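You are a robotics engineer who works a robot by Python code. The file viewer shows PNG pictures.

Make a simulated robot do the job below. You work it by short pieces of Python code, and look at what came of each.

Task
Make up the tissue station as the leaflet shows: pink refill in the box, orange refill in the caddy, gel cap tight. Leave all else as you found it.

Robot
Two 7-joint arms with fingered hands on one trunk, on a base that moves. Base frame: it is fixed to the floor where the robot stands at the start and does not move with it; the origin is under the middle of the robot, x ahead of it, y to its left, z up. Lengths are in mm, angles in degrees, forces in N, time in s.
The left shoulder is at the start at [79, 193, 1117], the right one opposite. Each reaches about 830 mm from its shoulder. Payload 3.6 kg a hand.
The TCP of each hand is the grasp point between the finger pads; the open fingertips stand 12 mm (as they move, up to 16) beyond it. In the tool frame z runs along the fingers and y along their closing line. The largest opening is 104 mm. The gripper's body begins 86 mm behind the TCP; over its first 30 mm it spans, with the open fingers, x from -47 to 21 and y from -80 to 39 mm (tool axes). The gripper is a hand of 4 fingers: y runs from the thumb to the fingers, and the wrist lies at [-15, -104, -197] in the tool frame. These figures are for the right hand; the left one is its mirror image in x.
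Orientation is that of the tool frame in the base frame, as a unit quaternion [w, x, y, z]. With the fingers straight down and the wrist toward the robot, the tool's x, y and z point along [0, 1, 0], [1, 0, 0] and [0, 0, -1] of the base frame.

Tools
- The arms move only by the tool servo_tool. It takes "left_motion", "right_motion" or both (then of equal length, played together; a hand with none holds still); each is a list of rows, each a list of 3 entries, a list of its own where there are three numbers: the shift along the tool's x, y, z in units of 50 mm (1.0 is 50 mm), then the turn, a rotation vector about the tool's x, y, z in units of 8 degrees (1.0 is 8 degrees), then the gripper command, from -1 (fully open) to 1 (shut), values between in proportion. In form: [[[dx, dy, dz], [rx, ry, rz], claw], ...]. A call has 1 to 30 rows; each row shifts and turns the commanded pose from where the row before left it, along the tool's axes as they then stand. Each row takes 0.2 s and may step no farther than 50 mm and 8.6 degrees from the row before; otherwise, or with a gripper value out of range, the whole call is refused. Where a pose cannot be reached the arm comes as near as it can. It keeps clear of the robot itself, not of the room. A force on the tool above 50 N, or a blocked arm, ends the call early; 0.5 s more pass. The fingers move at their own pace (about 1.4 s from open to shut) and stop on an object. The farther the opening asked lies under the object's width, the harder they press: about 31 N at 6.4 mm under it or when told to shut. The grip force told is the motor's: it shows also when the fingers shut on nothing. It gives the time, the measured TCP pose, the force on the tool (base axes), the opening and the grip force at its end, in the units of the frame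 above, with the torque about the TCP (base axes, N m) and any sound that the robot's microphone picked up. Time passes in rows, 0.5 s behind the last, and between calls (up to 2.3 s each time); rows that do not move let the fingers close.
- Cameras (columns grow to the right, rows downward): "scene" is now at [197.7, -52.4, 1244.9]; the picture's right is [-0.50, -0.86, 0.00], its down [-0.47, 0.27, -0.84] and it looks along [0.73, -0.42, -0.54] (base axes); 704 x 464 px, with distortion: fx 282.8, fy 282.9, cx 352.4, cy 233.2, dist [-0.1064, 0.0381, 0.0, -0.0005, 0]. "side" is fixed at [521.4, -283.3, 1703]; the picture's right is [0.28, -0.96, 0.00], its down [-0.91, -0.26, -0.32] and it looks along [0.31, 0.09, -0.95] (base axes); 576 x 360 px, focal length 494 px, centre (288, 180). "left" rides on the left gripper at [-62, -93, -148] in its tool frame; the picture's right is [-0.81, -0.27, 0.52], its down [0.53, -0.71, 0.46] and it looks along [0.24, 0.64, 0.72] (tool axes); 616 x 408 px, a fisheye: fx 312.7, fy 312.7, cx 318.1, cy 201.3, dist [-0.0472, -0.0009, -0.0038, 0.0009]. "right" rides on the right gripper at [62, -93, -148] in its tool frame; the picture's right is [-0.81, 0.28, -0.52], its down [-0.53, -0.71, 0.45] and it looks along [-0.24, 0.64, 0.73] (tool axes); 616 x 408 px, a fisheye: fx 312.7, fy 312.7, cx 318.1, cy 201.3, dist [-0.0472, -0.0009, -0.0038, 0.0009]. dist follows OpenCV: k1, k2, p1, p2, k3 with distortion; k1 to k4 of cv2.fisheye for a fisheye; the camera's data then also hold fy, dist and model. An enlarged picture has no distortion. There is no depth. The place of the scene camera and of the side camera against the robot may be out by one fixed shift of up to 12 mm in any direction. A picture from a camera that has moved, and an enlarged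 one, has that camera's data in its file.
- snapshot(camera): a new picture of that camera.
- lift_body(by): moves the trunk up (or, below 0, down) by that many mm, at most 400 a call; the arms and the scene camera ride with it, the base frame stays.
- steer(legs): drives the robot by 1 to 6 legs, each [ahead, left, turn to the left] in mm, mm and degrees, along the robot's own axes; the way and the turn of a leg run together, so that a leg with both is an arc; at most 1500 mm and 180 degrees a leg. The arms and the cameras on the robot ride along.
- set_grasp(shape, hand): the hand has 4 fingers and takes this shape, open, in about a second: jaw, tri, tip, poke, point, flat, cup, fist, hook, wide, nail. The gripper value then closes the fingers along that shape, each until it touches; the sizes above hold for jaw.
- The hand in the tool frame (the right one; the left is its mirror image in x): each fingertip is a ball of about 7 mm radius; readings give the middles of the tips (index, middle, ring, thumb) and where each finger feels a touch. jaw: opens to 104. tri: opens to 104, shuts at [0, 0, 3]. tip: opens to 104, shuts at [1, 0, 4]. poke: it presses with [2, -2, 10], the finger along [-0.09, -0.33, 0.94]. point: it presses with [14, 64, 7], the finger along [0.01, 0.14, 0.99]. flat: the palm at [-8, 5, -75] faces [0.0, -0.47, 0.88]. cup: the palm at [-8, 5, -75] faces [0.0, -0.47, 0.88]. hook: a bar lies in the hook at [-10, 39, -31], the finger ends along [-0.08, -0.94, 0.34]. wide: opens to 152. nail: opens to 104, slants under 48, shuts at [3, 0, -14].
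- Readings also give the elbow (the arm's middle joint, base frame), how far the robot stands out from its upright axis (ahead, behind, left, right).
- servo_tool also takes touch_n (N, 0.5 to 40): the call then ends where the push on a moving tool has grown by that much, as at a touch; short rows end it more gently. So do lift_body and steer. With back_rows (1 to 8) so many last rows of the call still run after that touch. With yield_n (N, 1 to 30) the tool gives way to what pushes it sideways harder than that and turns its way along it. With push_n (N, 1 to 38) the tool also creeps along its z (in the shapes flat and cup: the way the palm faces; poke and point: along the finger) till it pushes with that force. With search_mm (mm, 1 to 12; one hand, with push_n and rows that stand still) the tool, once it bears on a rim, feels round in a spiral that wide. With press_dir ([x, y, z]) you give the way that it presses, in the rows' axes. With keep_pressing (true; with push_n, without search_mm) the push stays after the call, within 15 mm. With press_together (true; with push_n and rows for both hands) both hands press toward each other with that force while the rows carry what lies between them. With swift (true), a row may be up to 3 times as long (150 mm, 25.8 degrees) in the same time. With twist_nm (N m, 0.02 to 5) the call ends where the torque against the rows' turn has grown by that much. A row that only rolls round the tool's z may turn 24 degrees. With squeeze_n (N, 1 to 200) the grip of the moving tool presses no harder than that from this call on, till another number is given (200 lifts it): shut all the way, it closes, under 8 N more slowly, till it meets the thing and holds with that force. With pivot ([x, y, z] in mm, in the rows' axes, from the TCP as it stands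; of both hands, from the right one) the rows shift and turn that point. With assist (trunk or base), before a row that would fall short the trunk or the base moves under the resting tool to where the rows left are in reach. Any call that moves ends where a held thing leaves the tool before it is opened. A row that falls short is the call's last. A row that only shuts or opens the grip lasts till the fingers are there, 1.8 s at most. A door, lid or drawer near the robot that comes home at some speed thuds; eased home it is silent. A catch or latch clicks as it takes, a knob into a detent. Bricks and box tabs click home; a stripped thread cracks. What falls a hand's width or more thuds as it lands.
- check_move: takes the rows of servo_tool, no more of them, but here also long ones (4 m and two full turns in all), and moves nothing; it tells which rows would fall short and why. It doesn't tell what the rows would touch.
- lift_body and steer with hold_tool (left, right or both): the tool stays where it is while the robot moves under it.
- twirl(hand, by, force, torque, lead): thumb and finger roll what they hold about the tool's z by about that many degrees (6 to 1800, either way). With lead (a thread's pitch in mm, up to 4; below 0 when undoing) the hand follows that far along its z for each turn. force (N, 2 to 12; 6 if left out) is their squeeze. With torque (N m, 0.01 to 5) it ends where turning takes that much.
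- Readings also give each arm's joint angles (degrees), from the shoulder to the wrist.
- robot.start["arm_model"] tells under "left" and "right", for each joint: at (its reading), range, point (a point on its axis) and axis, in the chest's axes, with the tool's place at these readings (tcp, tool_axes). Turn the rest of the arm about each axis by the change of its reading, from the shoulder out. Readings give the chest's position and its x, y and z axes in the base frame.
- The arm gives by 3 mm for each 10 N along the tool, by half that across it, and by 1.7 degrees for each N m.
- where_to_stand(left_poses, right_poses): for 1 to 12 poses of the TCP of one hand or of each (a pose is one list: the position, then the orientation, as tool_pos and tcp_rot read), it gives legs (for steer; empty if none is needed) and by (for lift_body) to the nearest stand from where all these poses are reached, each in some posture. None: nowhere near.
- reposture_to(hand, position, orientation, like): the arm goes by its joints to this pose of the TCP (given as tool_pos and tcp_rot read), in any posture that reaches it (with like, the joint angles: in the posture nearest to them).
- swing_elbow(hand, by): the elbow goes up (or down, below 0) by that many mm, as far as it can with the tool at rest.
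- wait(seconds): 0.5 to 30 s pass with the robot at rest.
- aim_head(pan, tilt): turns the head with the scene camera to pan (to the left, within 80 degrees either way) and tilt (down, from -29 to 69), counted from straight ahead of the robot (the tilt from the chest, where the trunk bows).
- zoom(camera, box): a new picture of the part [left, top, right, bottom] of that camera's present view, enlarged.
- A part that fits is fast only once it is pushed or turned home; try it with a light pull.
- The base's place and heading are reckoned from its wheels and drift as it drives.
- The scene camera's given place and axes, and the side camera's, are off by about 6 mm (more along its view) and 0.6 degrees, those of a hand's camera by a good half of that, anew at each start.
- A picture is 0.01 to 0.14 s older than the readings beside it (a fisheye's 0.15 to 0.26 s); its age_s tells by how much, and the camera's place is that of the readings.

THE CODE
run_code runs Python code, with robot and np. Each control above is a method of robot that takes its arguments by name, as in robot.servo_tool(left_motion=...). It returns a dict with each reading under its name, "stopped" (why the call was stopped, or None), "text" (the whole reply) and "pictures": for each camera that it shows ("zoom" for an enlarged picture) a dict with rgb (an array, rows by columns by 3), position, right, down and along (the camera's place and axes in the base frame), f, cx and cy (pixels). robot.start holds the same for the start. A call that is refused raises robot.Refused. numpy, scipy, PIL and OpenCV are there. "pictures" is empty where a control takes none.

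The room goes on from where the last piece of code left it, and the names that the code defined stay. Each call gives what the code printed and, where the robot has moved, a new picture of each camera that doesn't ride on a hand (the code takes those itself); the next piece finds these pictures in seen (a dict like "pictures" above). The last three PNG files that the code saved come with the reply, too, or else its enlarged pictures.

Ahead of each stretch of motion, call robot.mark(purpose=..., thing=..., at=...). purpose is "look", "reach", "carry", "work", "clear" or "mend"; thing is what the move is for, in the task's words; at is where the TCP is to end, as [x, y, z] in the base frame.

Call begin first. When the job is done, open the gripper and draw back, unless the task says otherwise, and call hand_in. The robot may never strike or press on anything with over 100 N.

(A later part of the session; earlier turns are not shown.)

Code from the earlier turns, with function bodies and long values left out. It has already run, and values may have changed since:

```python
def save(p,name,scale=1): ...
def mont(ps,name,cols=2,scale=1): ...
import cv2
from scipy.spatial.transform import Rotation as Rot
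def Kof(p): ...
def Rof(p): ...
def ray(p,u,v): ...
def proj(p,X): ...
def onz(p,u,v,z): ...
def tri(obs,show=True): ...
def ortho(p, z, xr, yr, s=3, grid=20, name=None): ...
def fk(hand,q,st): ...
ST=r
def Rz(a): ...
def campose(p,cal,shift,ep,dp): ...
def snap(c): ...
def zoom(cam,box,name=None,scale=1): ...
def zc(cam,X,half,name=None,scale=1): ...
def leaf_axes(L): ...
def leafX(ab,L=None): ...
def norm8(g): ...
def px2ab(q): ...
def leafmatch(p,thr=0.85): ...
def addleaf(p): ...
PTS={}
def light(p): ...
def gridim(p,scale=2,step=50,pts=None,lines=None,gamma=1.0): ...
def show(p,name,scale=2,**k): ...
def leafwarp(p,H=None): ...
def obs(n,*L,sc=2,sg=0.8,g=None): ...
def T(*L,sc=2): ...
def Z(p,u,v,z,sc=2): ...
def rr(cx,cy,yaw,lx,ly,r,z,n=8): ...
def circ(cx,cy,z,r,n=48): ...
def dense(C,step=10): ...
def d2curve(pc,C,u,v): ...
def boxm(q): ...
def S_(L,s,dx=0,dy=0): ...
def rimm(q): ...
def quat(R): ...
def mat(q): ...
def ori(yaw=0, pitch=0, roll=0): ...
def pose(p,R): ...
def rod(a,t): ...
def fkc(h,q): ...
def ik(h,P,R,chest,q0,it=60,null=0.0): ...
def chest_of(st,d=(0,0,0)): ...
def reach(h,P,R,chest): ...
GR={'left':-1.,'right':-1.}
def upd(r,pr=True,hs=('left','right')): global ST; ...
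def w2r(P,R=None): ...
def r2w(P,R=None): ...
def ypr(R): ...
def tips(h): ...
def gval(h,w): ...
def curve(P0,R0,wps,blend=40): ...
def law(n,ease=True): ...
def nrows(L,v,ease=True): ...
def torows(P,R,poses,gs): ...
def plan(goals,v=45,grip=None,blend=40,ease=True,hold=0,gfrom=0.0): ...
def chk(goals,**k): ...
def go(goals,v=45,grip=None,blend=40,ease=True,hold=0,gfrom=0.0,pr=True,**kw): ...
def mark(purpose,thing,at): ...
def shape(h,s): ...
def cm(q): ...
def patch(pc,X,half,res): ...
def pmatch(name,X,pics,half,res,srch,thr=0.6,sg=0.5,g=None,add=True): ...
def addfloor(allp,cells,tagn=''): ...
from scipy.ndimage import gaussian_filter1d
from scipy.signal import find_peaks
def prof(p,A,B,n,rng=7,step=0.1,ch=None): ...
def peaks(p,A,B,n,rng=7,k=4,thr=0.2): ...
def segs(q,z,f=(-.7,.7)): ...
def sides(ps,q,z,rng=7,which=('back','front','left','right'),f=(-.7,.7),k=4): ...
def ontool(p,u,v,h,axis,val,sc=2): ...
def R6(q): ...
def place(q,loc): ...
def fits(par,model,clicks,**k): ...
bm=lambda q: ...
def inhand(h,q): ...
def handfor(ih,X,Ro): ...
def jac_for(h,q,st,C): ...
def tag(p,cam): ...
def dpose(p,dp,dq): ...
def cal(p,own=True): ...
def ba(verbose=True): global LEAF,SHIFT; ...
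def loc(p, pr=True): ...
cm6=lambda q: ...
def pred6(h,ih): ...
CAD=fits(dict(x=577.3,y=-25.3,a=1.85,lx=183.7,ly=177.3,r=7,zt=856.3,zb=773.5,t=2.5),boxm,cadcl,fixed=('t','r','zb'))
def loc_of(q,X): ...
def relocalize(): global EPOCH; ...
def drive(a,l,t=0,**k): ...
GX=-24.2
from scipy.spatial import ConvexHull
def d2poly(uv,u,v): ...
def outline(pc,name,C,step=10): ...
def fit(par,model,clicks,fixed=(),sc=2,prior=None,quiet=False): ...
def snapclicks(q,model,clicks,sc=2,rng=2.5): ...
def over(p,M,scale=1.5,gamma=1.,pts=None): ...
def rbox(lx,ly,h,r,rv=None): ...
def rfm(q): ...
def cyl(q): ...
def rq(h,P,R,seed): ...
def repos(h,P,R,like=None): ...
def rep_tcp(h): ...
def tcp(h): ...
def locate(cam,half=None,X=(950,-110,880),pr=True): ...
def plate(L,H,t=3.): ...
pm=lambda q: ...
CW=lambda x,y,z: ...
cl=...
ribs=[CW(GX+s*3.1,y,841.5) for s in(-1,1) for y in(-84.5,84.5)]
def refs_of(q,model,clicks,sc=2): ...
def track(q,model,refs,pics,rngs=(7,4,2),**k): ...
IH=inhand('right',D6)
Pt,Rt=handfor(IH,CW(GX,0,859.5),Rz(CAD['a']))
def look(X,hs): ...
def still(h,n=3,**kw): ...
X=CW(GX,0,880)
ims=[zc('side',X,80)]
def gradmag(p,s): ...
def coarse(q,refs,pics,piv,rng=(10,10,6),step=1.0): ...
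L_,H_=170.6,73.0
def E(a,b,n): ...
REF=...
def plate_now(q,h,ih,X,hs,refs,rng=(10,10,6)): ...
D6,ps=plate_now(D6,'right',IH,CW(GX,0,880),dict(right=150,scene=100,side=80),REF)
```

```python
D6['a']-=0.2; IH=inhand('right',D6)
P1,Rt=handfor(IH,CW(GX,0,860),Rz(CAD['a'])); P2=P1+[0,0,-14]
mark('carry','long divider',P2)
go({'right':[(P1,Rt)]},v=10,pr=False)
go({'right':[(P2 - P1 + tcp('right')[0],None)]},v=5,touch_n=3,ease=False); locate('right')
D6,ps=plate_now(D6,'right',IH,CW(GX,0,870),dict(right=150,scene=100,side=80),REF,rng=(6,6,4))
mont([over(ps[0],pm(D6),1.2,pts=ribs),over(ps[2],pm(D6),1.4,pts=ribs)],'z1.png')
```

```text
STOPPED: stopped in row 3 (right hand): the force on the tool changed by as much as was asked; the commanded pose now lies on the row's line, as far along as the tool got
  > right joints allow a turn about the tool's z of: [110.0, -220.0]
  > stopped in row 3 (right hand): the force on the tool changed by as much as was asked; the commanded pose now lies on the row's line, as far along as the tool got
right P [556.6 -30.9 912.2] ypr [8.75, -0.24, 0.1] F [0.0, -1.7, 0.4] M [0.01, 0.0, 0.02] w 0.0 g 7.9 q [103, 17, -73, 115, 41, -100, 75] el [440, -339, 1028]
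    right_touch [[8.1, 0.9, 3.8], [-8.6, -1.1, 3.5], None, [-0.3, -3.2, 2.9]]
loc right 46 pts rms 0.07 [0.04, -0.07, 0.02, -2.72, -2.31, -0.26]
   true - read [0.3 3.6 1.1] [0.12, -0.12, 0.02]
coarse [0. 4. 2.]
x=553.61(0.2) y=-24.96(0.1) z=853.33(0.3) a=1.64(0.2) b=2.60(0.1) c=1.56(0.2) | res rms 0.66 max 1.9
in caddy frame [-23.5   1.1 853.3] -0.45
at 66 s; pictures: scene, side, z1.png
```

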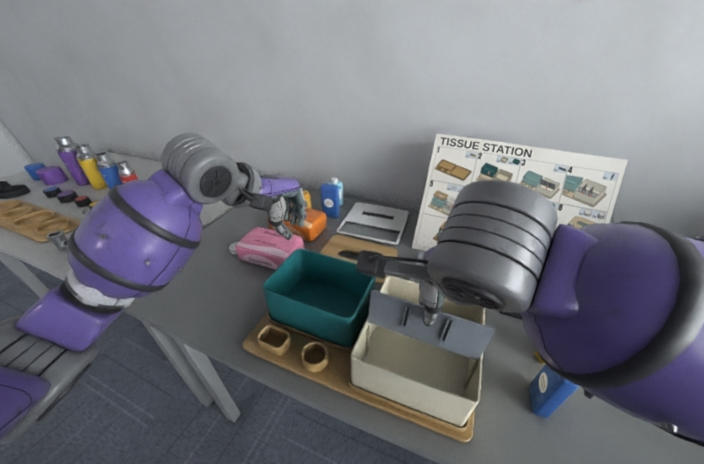

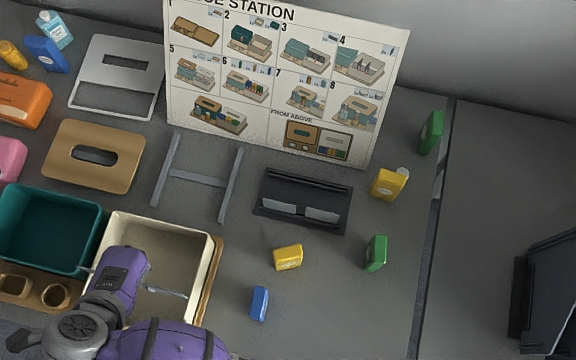

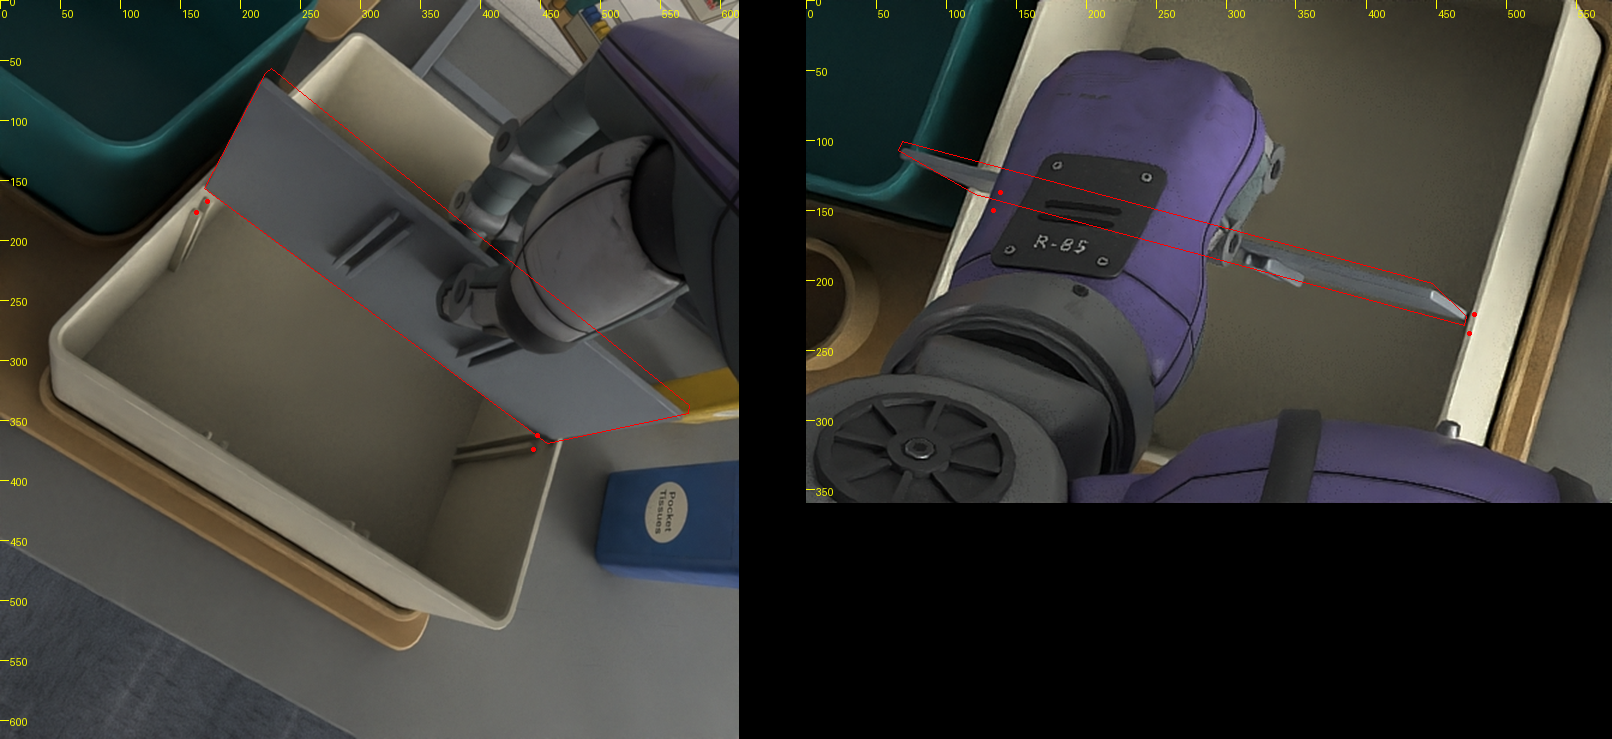

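```python
def snapclicks(q,model,clicks,sc=2,rng=2.5,drop=False):
    M=model(q); out=[]
    for p,c,L in clicks:
        C=np.array(M[c],float)
        if C.ndim==1: out.append((p,c,L)); continue
        pc=cal(p); uv=outline(pc,c,C); L2=[]; img=p['rgb'].astype(np.float32); a=uv[:-1]; d=uv[1:]-a
        for u,v in np.array(L,float)/sc:
            tt=np.clip(((np.array([u,v])-a)*d).sum(1)/((d**2).sum(1)+1e-12),0,1); i=np.hypot(*(a+tt[:,None]*d-[u,v]).T).argmin(); t=d[i]/(np.linalg.norm(d[i])+1e-9); n=np.array([-t[1],t[0]])
            o=np.arange(-rng-2,rng+2.01,.1); s=np.arange(-3,3.1,1.); X=(np.array([u,v])-.5+s[:,None,None]*t+o[None,:,None]*n).astype(np.float32)
            v_=cv2.remap(img,X[...,0],X[...,1],cv2.INTER_CUBIC).mean(0); g=np.linalg.norm(gaussian_filter1d(v_,6,axis=0,order=1,mode='nearest'),axis=1)*10
            pk,_=find_peaks(g,height=5 if drop else 1.5); pk=[j for j in pk if abs(o[j])<=rng]
            if pk: j=max(pk,key=lambda j:g[j]*np.exp(-(o[j]/(1.5*rng))**2)); L2.append(tuple((np.array([u,v])+o[j]*n)*sc))
            elif not drop: L2.append((u*sc,v*sc))
        if L2: out.append((p,c,L2))
    return out
def track(q,model,refs,pics,rngs=(7,4,2),**k):
    for j,rg in enumerate(rngs):
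        cl=[]; n0=0
        for cam,c,X in refs:
            for p in pics:
                if p['cam']!=cam: continue
                uv=proj(cal(p),X@R6(q).T+[q['x'],q['y'],q['z']]); H,W=p['rgb'].shape[:2]
                L=[tuple(a*2) for a in uv if 10<a[0]<W-10 and 10<a[1]<H-10]; n0+=len(L)
                if L: cl.append((p,c,L))
        cl=snapclicks(q,model,cl,2,rg,True); q=fit(q,model,cl,quiet=j<len(rngs)-1,**k)
    print('edges found',sum(len(c[2]) for c in cl),'of',n0); return q
def plate_now(q,h,ih,X,hs,refs,rng=(10,10,6)):
    q=dict(q); q.update(pred6(h,ih)); ps=look(X,hs); P,R=tcp(h)
    q=coarse(q,refs,ps,P+R@[0,0,3],rng); q=track(q,pm,refs,ps,rngs=(7,4,2),fixed=('t','L','h'))
    print('in caddy frame',loc_of(CAD,[q['x'],q['y'],q['z']]),round(q['a']-CAD['a'],2)); return q,ps
REF=REF[:2]+[('side','H',np.vstack([E([1.5,-82,H_],[1.5,-40,H_],5),E([-1.5,-82,0],[-1.5,-55,0],4),E([1.5,83,H_],[1.5,62,H_],3)]))]
D6=track(D6,pm,REF,ps,rngs=(8,5,2),fixed=('t','L','h')); print('in caddy frame',loc_of(CAD,[D6['x'],D6['y'],D6['z']]),D6['a']-CAD['a'])
mont([over(ps[0],pm(D6),1.1,pts=ribs),over(ps[2],pm(D6),1.3,pts=ribs)],'z1.png')
```

```text
x=555.05(0.1) y=-25.13(0.1) z=851.02(0.2) a=1.54(0.1) b=-0.11(0.1) c=1.47(0.2) | res rms 0.69 max 2.0
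edges found 64 of 65
in caddy frame [-22.    0.9 851. ] -0.5456643726318298
at 66 s; pictures: z1.png
```

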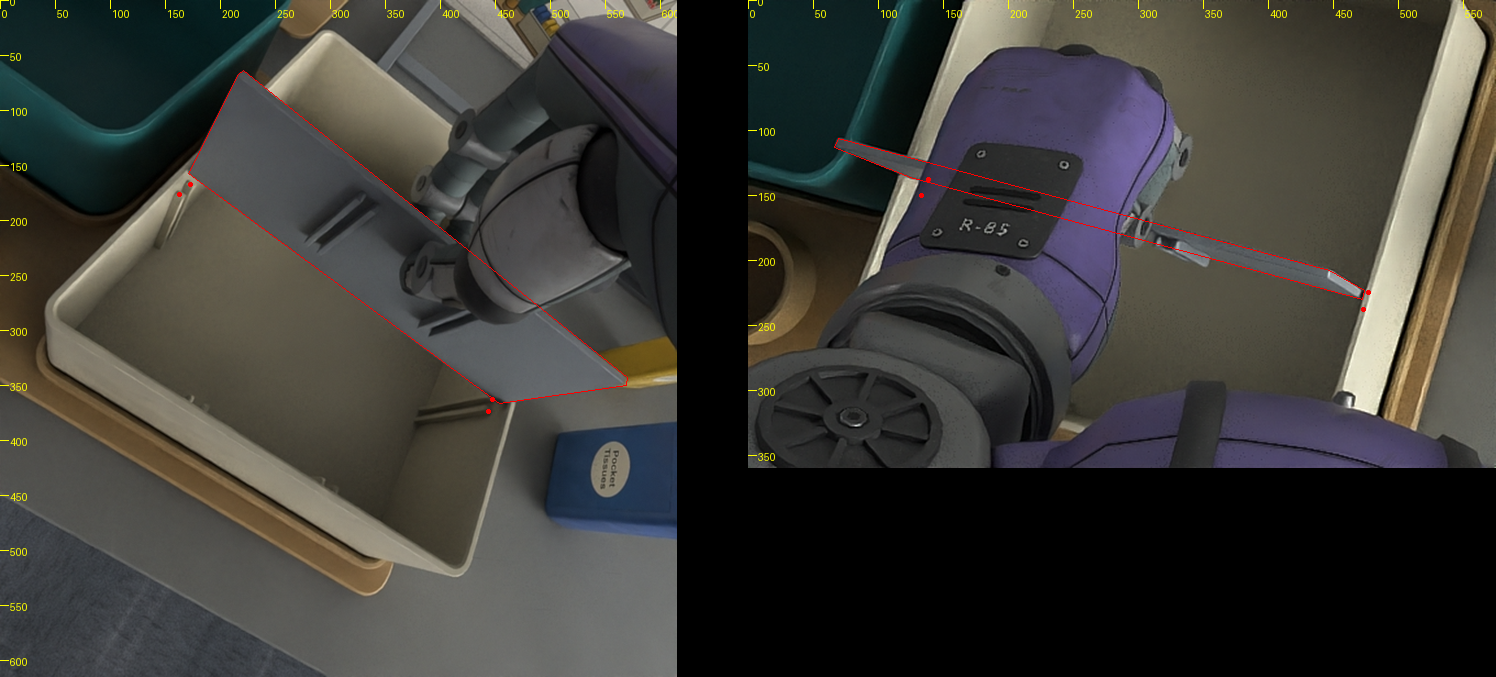

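```python
IH=inhand('right',D6)
P1,Rt=handfor(IH,CW(GX,0,848),Rz(CAD['a'])@Rot.from_euler('x',0.2,degrees=True).as_matrix()); P2=P1+[0,0,-25]
mark('carry','long divider',P1+[0,0,-72])
go({'right':[(P1,Rt),(P2,Rt)]},v=4,blend=0.5,touch_n=3.5,ease=False); locate('right')
D6,ps=plate_now(D6,'right',IH,CW(GX,0,860),dict(right=150,scene=100,side=80),REF,rng=(4,4,4))
mont([over(ps[0],pm(D6),1.1,pts=ribs),over(ps[2],pm(D6),1.3,pts=ribs)],'z1.png')
```

```text
STOPPED: stopped in row 5 (right hand): the force on the tool changed by as much as was asked; the commanded pose now lies on the row's line, as far along as the tool got
  > right joints allow a turn about the tool's z of: [110.0, -220.0]
  > stopped in row 5 (right hand): the force on the tool changed by as much as was asked; the commanded pose now lies on the row's line, as far along as the tool got
right P [552.  -29.5 907.2] ypr [9.31, -0.8, -0.83] F [-0.4, -3.1, 1.1] M [-0.02, -0.01, -0.05] w 0.1 g 7.9 q [103, 17, -74, 115, 41, -101, 75] el [443, -334, 1027]
    right_touch [[9.4, 1.5, 4.5], [-8.8, -1.9, 2.6], None, [-1.3, -3.8, 2.8]]
loc right 46 pts rms 0.07 [-0.05, -0.08, 0.04, -2.19, -3.43, -1.12]
   true - read [0.8 4.3 2.6] [0.14, -0.19, 0.09]
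coarse [-2. -4.  2.]
x=553.21(0.1) y=-22.93(0.1) z=849.43(0.2) a=-0.07(0.1) b=-2.31(0.1) c=2.71(0.2) | res rms 0.64 max 2.1
edges found 46 of 65
in caddy frame [-23.8   3.2 849.4] -2.16
at 68 s; pictures: scene, side, z1.png
```

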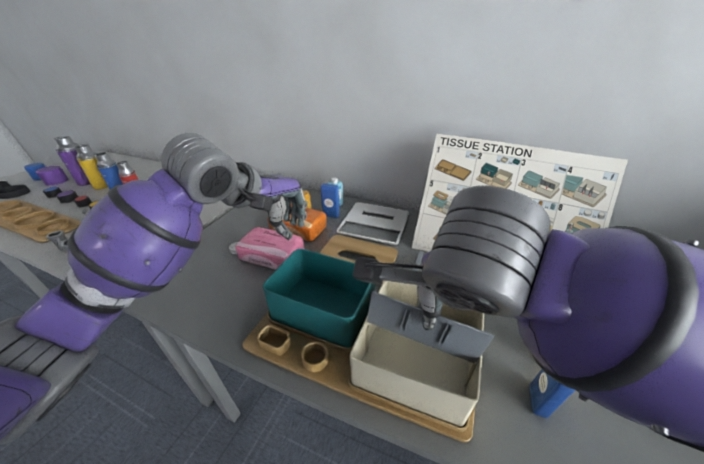

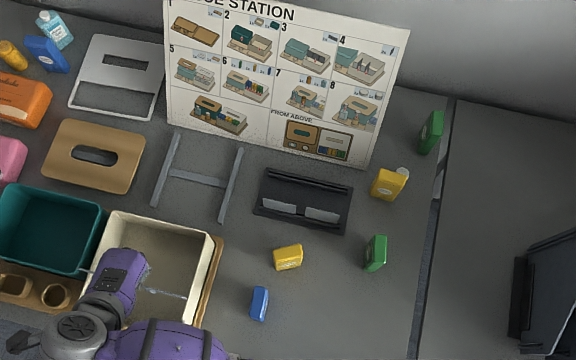

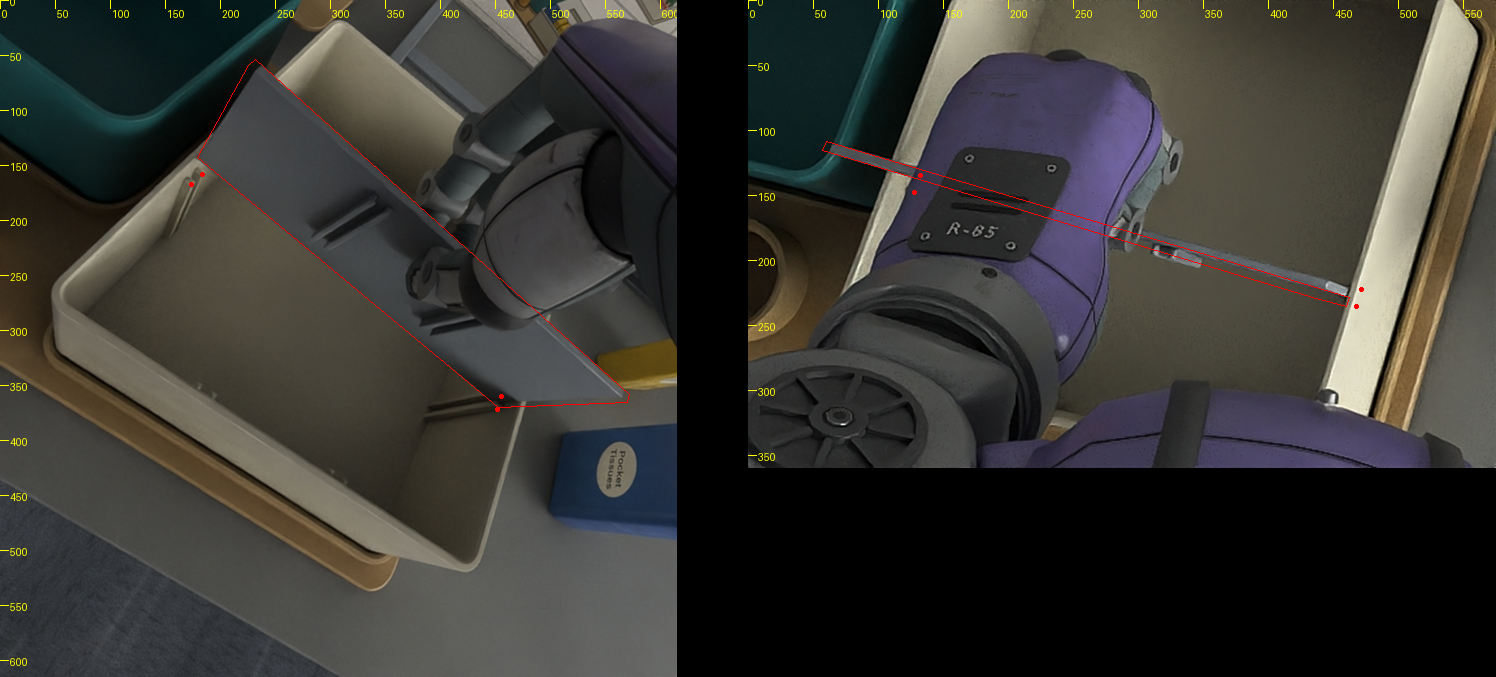

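```python
def nudge(h,d,rot=None,hold=3,v=4,**kw):
    P,R=tcp(h); return go({h:[(P+np.array(d,float),None if rot is None else Rot.from_rotvec(np.radians(rot)).as_matrix()@R)]},v=v,ease=False,hold=hold,**kw)
mark('mend','long divider',tcp('right')[0]+[0,-2.5,0])
nudge('right',[0,-2.5,0]); locate('right')
D6,ps=plate_now(D6,'right',IH,CW(GX,0,860),dict(right=150,scene=100,side=80),REF,rng=(4,4,5))
e1=zc('scene',CW(GX,84,850),59); e2=zc('right',CW(GX,84,850),52); e3=zc('right',CW(GX,-84,850),52)
mont([over(e2,pm(D6),1.2,pts=ribs),over(e3,pm(D6),1.2,pts=ribs)],'z1.png'); save(over(ps[2],pm(D6),1.5,pts=ribs),'z2.png')
```

```text
> right joints allow a turn about the tool's z of: [110.0, -220.0]
right P [553.  -31.2 906. ] ypr [9.56, -0.8, -0.83] F [0.1, -1.5, 0.1] M [-0.03, -0.01, 0.0] w 0.0 g 7.2 q [103, 17, -73, 115, 41, -101, 74] el [437, -337, 1025]
    right_mean force [0.18, -2.39, 0.93]
    right_touch [[9.8, 2.0, 3.8], [-8.8, -1.2, 3.8], None, [-1.2, -3.3, 3.4]]
loc right 46 pts rms 0.07 [0.03, -0.08, 0.07, -3.4, -2.0, -0.88]
   true - read [-0.6  4.   1.1] [0.08, -0.13, 0.06]
coarse [-1. -4.  0.]
x=554.80(0.1) y=-24.18(0.1) z=846.70(0.2) a=1.31(0.1) b=-1.85(0.1) c=4.81(0.1) | res rms 0.64 max 2.1
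edges found 60 of 65
in caddy frame [-22.2   1.9 846.7] -0.78
at 69 s; pictures: scene, side, z1.png, z2.png
```

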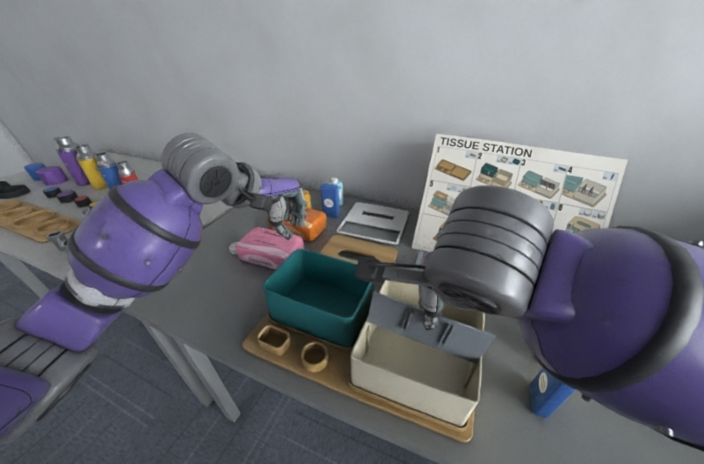

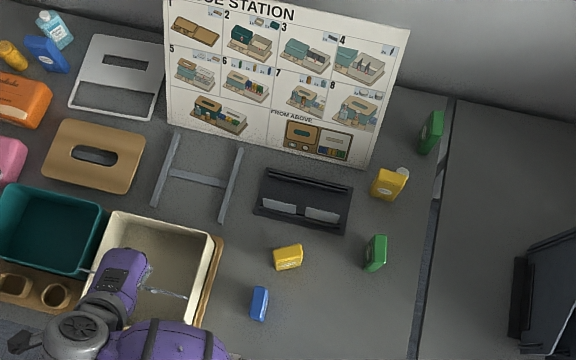

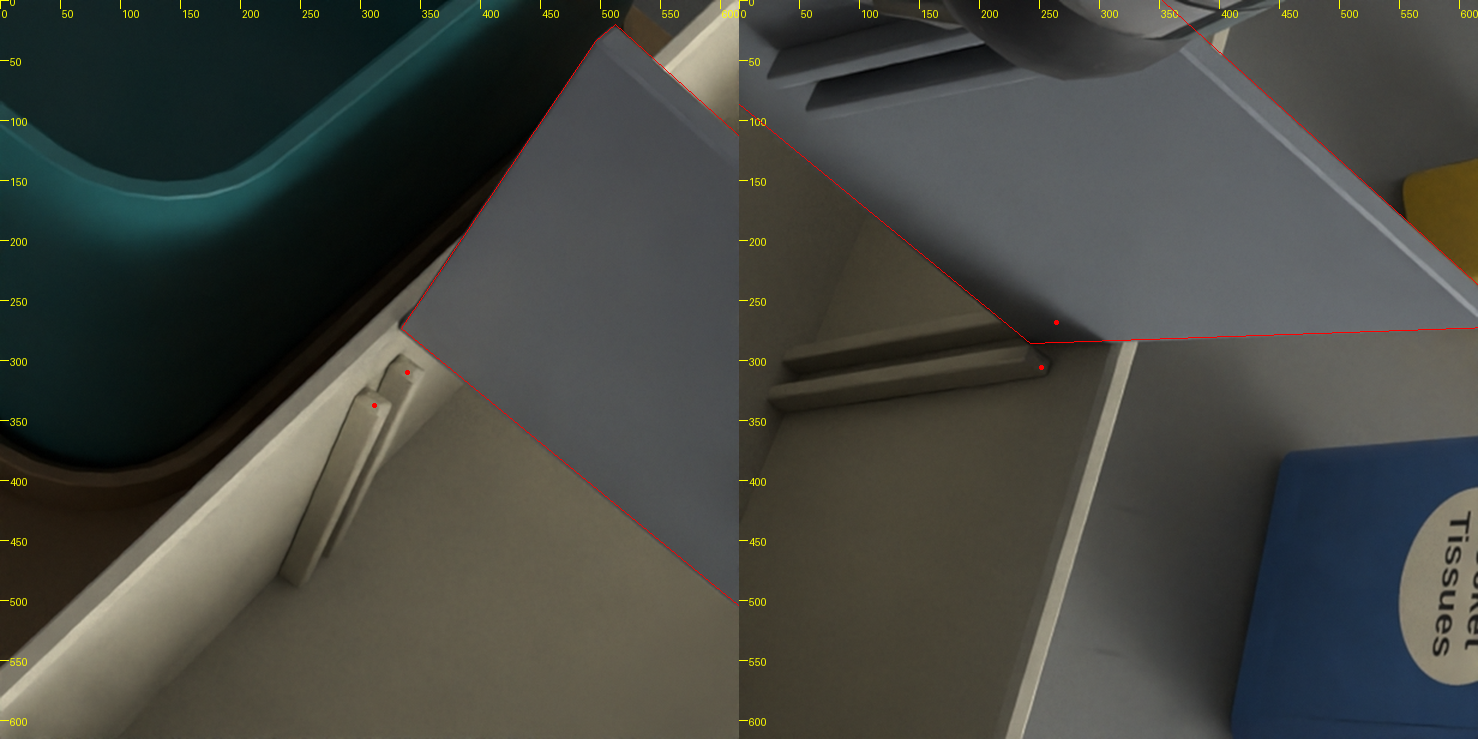

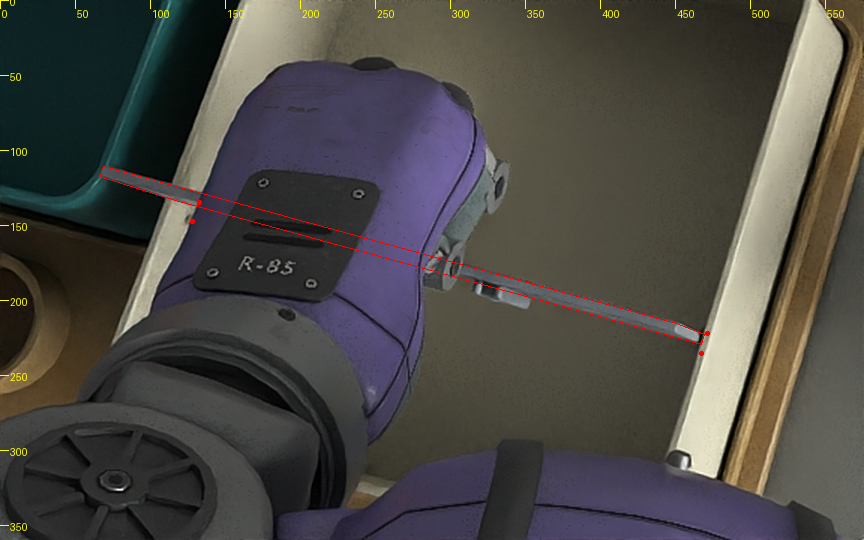

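```python
IH=inhand('right',D6)
def Rl(yaw=0,pitch=0,roll=0): return Rz(CAD['a'])@Rot.from_euler('ZYX',[yaw,pitch,roll],degrees=True).as_matrix()
P1,Rt=handfor(IH,CW(GX+0.3,-0.2,848.0),Rl(0,-0.8,4.0)); print(P1-tcp('right')[0],ypr(Rt))
mark('mend','long divider',P1)
go({'right':[(P1,Rt)]},v=4,ease=False,hold=3); locate('right')
D6,ps=plate_now(D6,'right',IH,CW(GX,0,860),dict(right=150,scene=100,side=80),REF,rng=(4,4,5))
e2=zc('right',CW(GX,84,850),52); e3=zc('right',CW(GX,-84,850),52)
mont([over(e2,pm(D6),1.0,pts=ribs),over(e3,pm(D6),1.0,pts=ribs)],'z1.png')
```

```text
[-0.5 -1.3  1.4] [10.36, -1.82, -1.42]
  > right joints allow a turn about the tool's z of: [120.0, -220.0]
right P [552.1 -32.1 907.5] ypr [10.44, -1.54, -1.73] F [0.3, -1.1, -0.7] M [0.0, 0.01, 0.0] w 0.0 g 7.4 q [104, 17, -73, 114, 42, -101, 73] el [443, -338, 1030]
    right_mean force [-0.18, 0.12, -0.48]
    right_touch [[8.4, 2.2, 4.4], [-9.2, 0.5, 4.5], None, [-1.0, -1.4, 2.6]]
loc right 46 pts rms 0.09 [-0.04, -0.04, 0.13, -2.48, -2.75, -1.46]
   true - read [-0.   4.1  2.2] [0.1, -0.15, 0.16]
coarse [2. 4. 3.]
x=551.32(0.1) y=-23.96(0.1) z=846.62(0.2) a=3.58(0.1) b=0.97(0.1) c=5.19(0.1) | res rms 0.75 max 2.0
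edges found 62 of 65
in caddy frame [-25.7   2.2 846.6] 1.49
at 70 s; pictures: scene, side, z1.png
```

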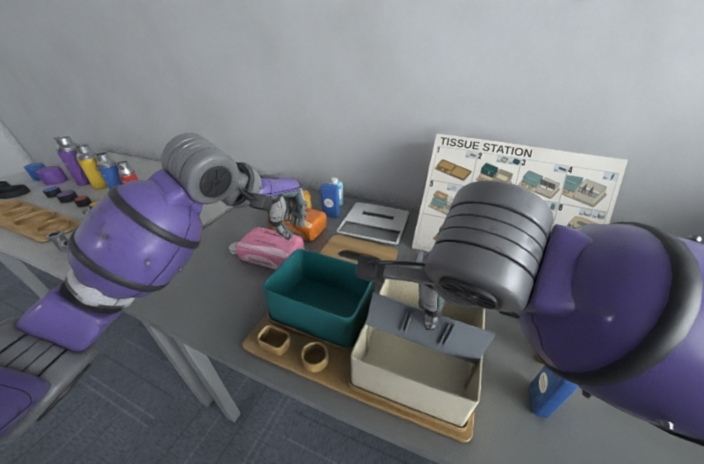

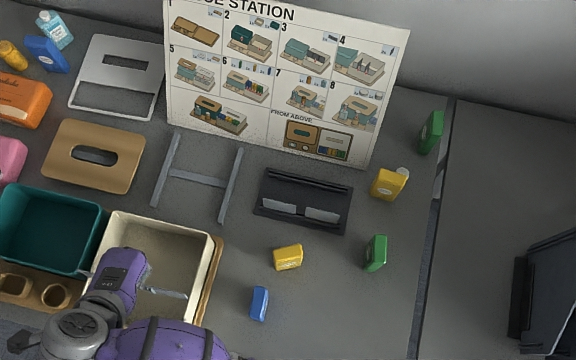

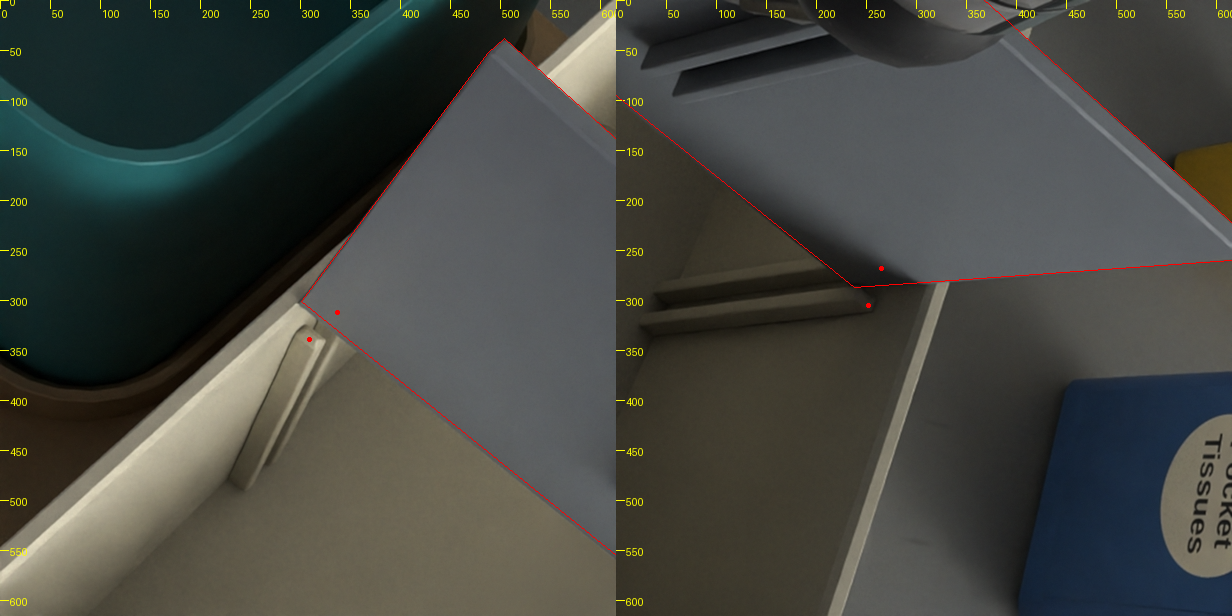

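```python
IH=inhand('right',D6)
P1,R1=handfor(IH,CW(GX+0.2,-0.1,847),Rl(0.2,0,4.8)); P2,R2=handfor(IH,CW(GX+0.2,-0.3,842),Rl(0.1,0,1.6))
mark('mend','long divider',P2)
go({'right':[(P1,R1),(P2,R2)]},v=5,blend=0.5,ease=False,hold=3); locate('right')
D6,ps=plate_now(D6,'right',IH,CW(GX,0,860),dict(right=150,scene=100,side=80),REF,rng=(4,4,5))
e2=zc('right',CW(GX,84,850),52); e3=zc('right',CW(GX,-84,850),52)
mont([over(e2,pm(D6),1.0,pts=ribs),over(e3,pm(D6),1.0,pts=ribs)],'z1.png')
```

```text
> right joints allow a turn about the tool's z of: [110.0, -200.0]
right P [553.5 -32.1 903.7] ypr [8.79, -1.14, -5.36] F [0.2, -0.9, -0.3] M [-0.03, -0.01, 0.02] w 0.0 g 8.1 q [104, 14, -75, 113, 41, -104, 74] el [447, -322, 1032]
    right_mean force [0.11, -0.4, -0.54]
    right_touch [[9.1, 2.0, 3.6], [-8.7, 0.0, 4.8], None, [-0.7, -2.4, 3.2]]
loc right 44 pts rms 0.07 [0.06, -0.08, 0.07, -2.62, -2.45, -0.42]
   true - read [0.3 3.6 1. ] [0.07, -0.1, 0.05]
coarse [1. 1. 3.]
x=552.94(0.1) y=-25.37(0.1) z=842.72(0.2) a=2.30(0.1) b=0.54(0.1) c=2.73(0.2) | res rms 0.72 max 1.8
edges found 62 of 65
in caddy frame [-24.1   0.8 842.7] 0.21
at 72 s; pictures: scene, side, z1.png
```

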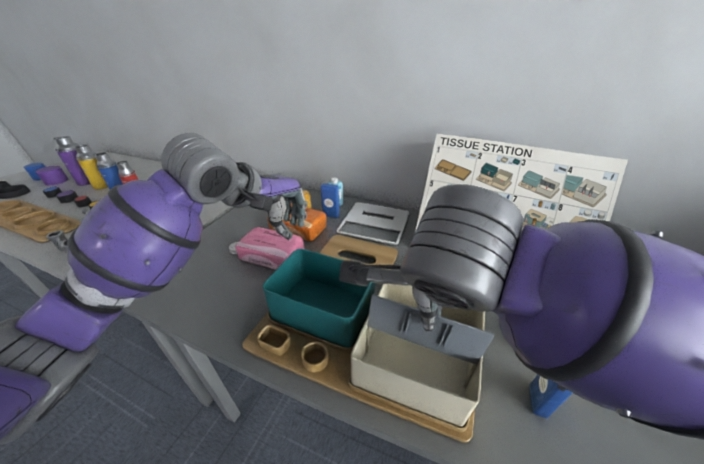

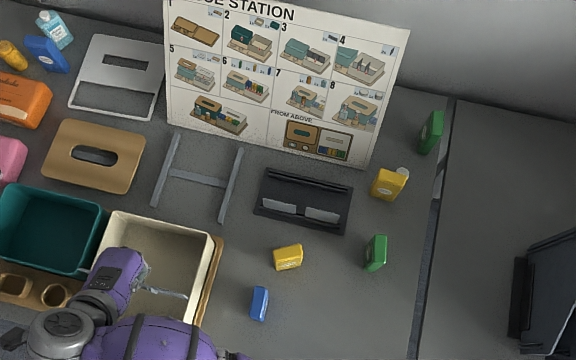

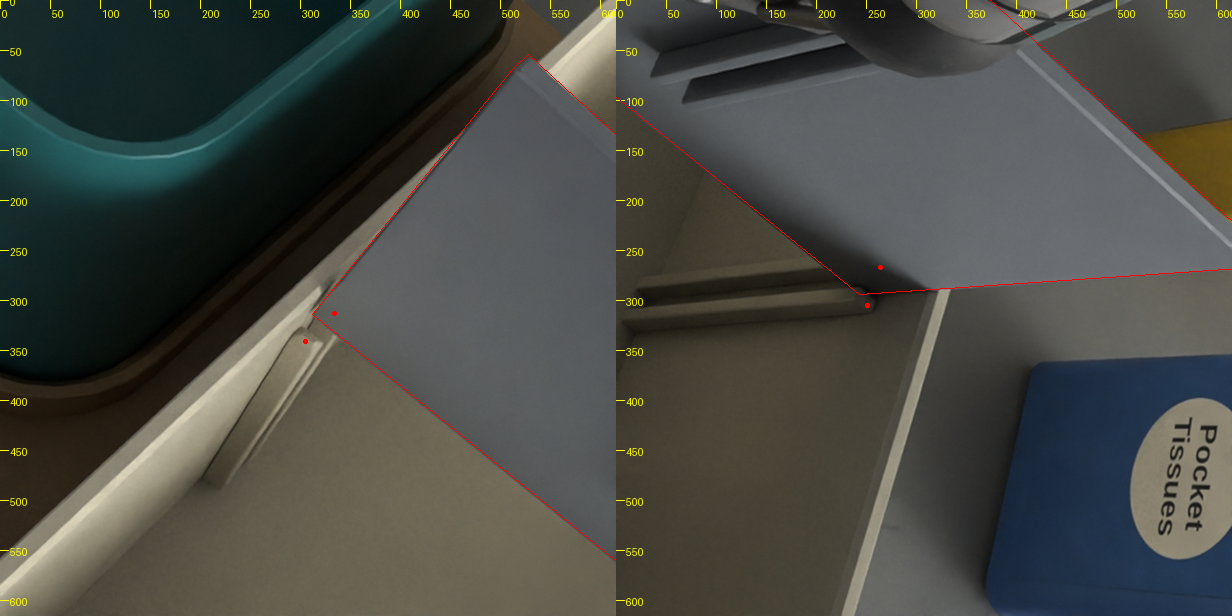

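```python
IH=inhand('right',D6)
P1,R1=handfor(IH,CW(GX,0,836),Rl(0,0,0.6)); P2,R2=handfor(IH,CW(GX,0,820),Rl(0,0,0.3)); P3=P2+[0,0,-47]
mark('carry','long divider',P3)
go({'right':[(P1,R1),(P2,R2),(P3,R2)]},v=5,blend=1,ease=False,touch_n=5); locate('right')
print(pred6('right',IH))
X=CW(GX,0,830); ps=look(X,dict(right=150,scene=100,side=80))
mont([gridim(ps[0],1.1),gridim(ps[1],1.1)],'z1.png')
```

```text
> right joints allow a turn about the tool's z of: [110.0, -200.0]
right P [554.4 -29.6 834.8] ypr [8.64, -0.84, -7.99] F [-0.3, 0.3, 3.5] M [-0.03, 0.0, 0.01] w 0.4 g 8.4 q [100, 14, -83, 109, 33, -99, 75] el [437, -319, 1003]
    right_touch [[9.3, 1.2, 4.5], [-8.0, -1.6, 3.7], None, [0.1, -2.4, 3.1]]
loc right 52 pts rms 0.06 [0.06, -0.11, 0.14, -1.49, -2.15, -1.46]
   true - read [0.  2.9 2.2] [0.01, -0.09, 0.08]
{'x': np.float64(554.2913225593445), 'y': np.float64(-26.46338229267536), 'z': np.float64(774.9782845797513), 'a': np.float64(2.1959374660424107), 'b': np.float64(-0.03110398111202121), 'c': np.float64(0.08761127325129144)}
at 75 s; pictures: scene, side, z1.png
```

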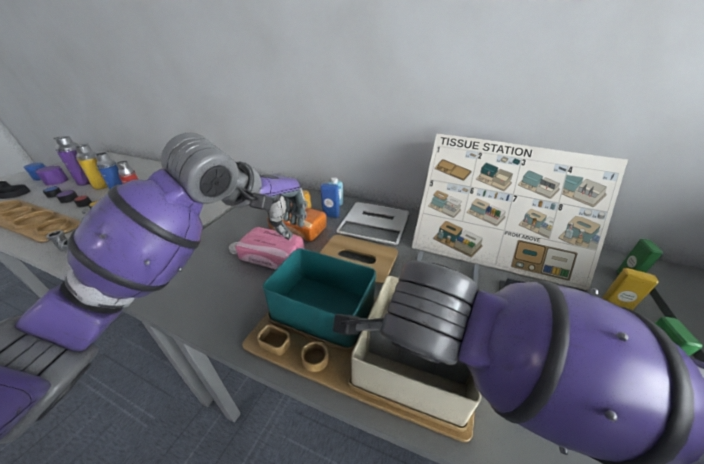

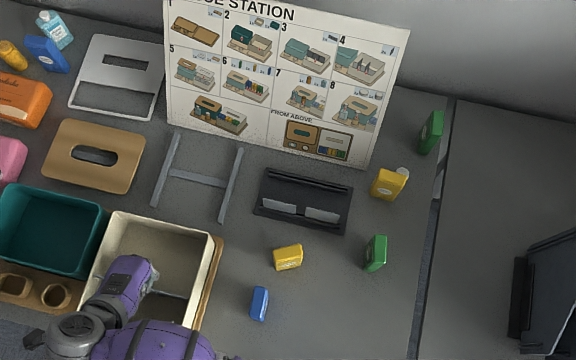

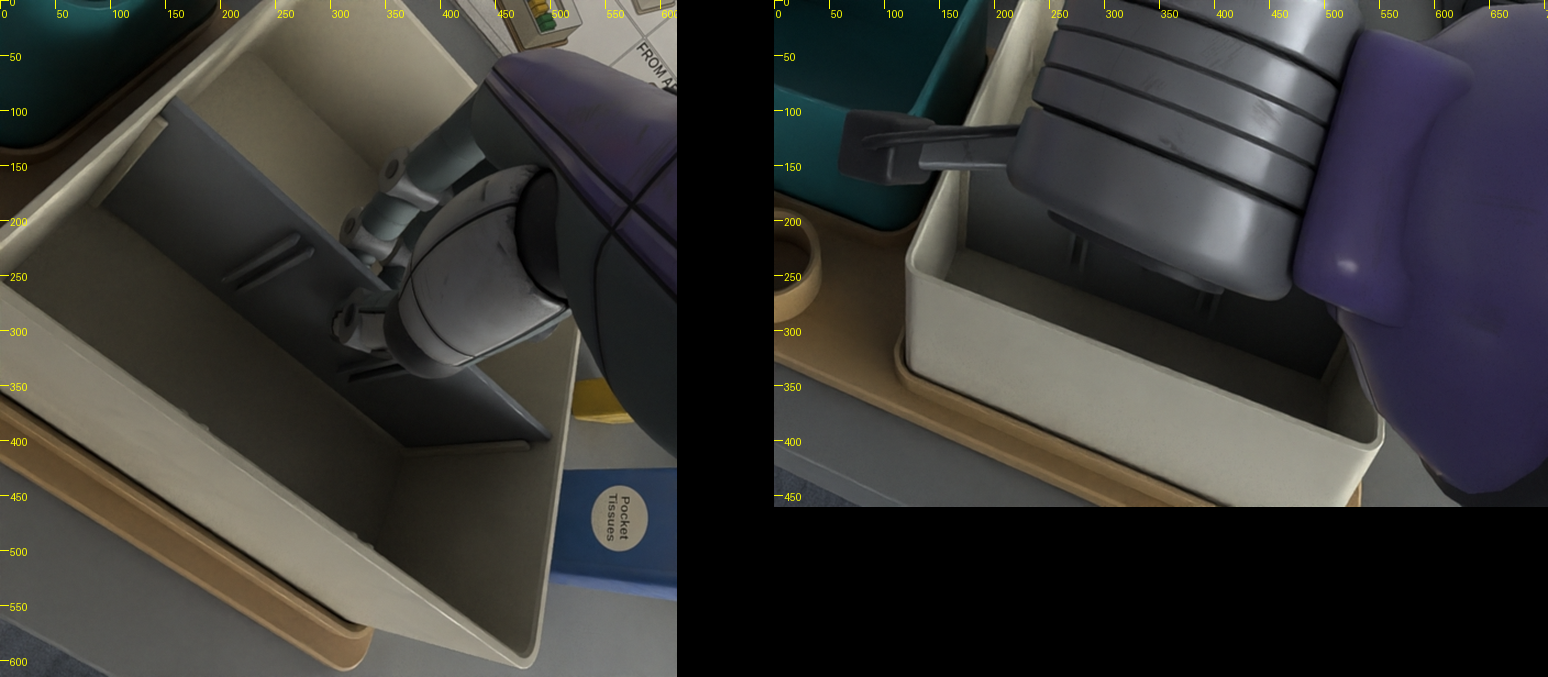

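```python
P,R=tcp('right')
mark('clear','long divider',P+[0,0,60])
go({'right':[(None,None)]},grip={'right':gval('right',20)},pr=False)
S1=(PTS['s1L']+PTS['s1R'])/2; S2=(PTS['s2L']+PTS['s2R'])/2
Rg=ori(2.2+4,3)
mark('reach','short divider',S1+[0,0,-8])
go({'right':[(P+[0,0,65],None),([S1[0]-15,S1[1]+5,912],Rg),(S1+[0,0,24],Rg)]},v=40,blend=25,hold=1); locate('right')
h3=zc('side',CW(-50,0,830),62); h1=zc('scene',CW(-40,0,830),90); h2=zc('right',S1,100)
show(h3,'z1.png'); mont([gridim(h1,1.2),gridim(h2,1.0,pts=list(tips('right'))+[PTS['s1L'],PTS['s1R'],PTS['s2L']])],'z2.png')
```

```text
> right joints allow a turn about the tool's z of: [90.0, -70.0]
right P [ 762.1 -210.7  863.4] ypr [6.4, 2.76, 0.01] F [0.9, -1.0, -0.5] M [0.02, 0.0, -0.02] w 19.5 g 0.1 q [102, 31, -68, 77, 46, -65, 40] el [414, -409, 1034]
loc right 28 pts rms 0.10 [0.03, 0.01, 0.16, -1.97, -1.83, -0.22]
   true - read [0.8 3.1 1.8] [0.07, -0.15, 0.14]
at 80 s; pictures: scene, side, z1.png, z2.png
```

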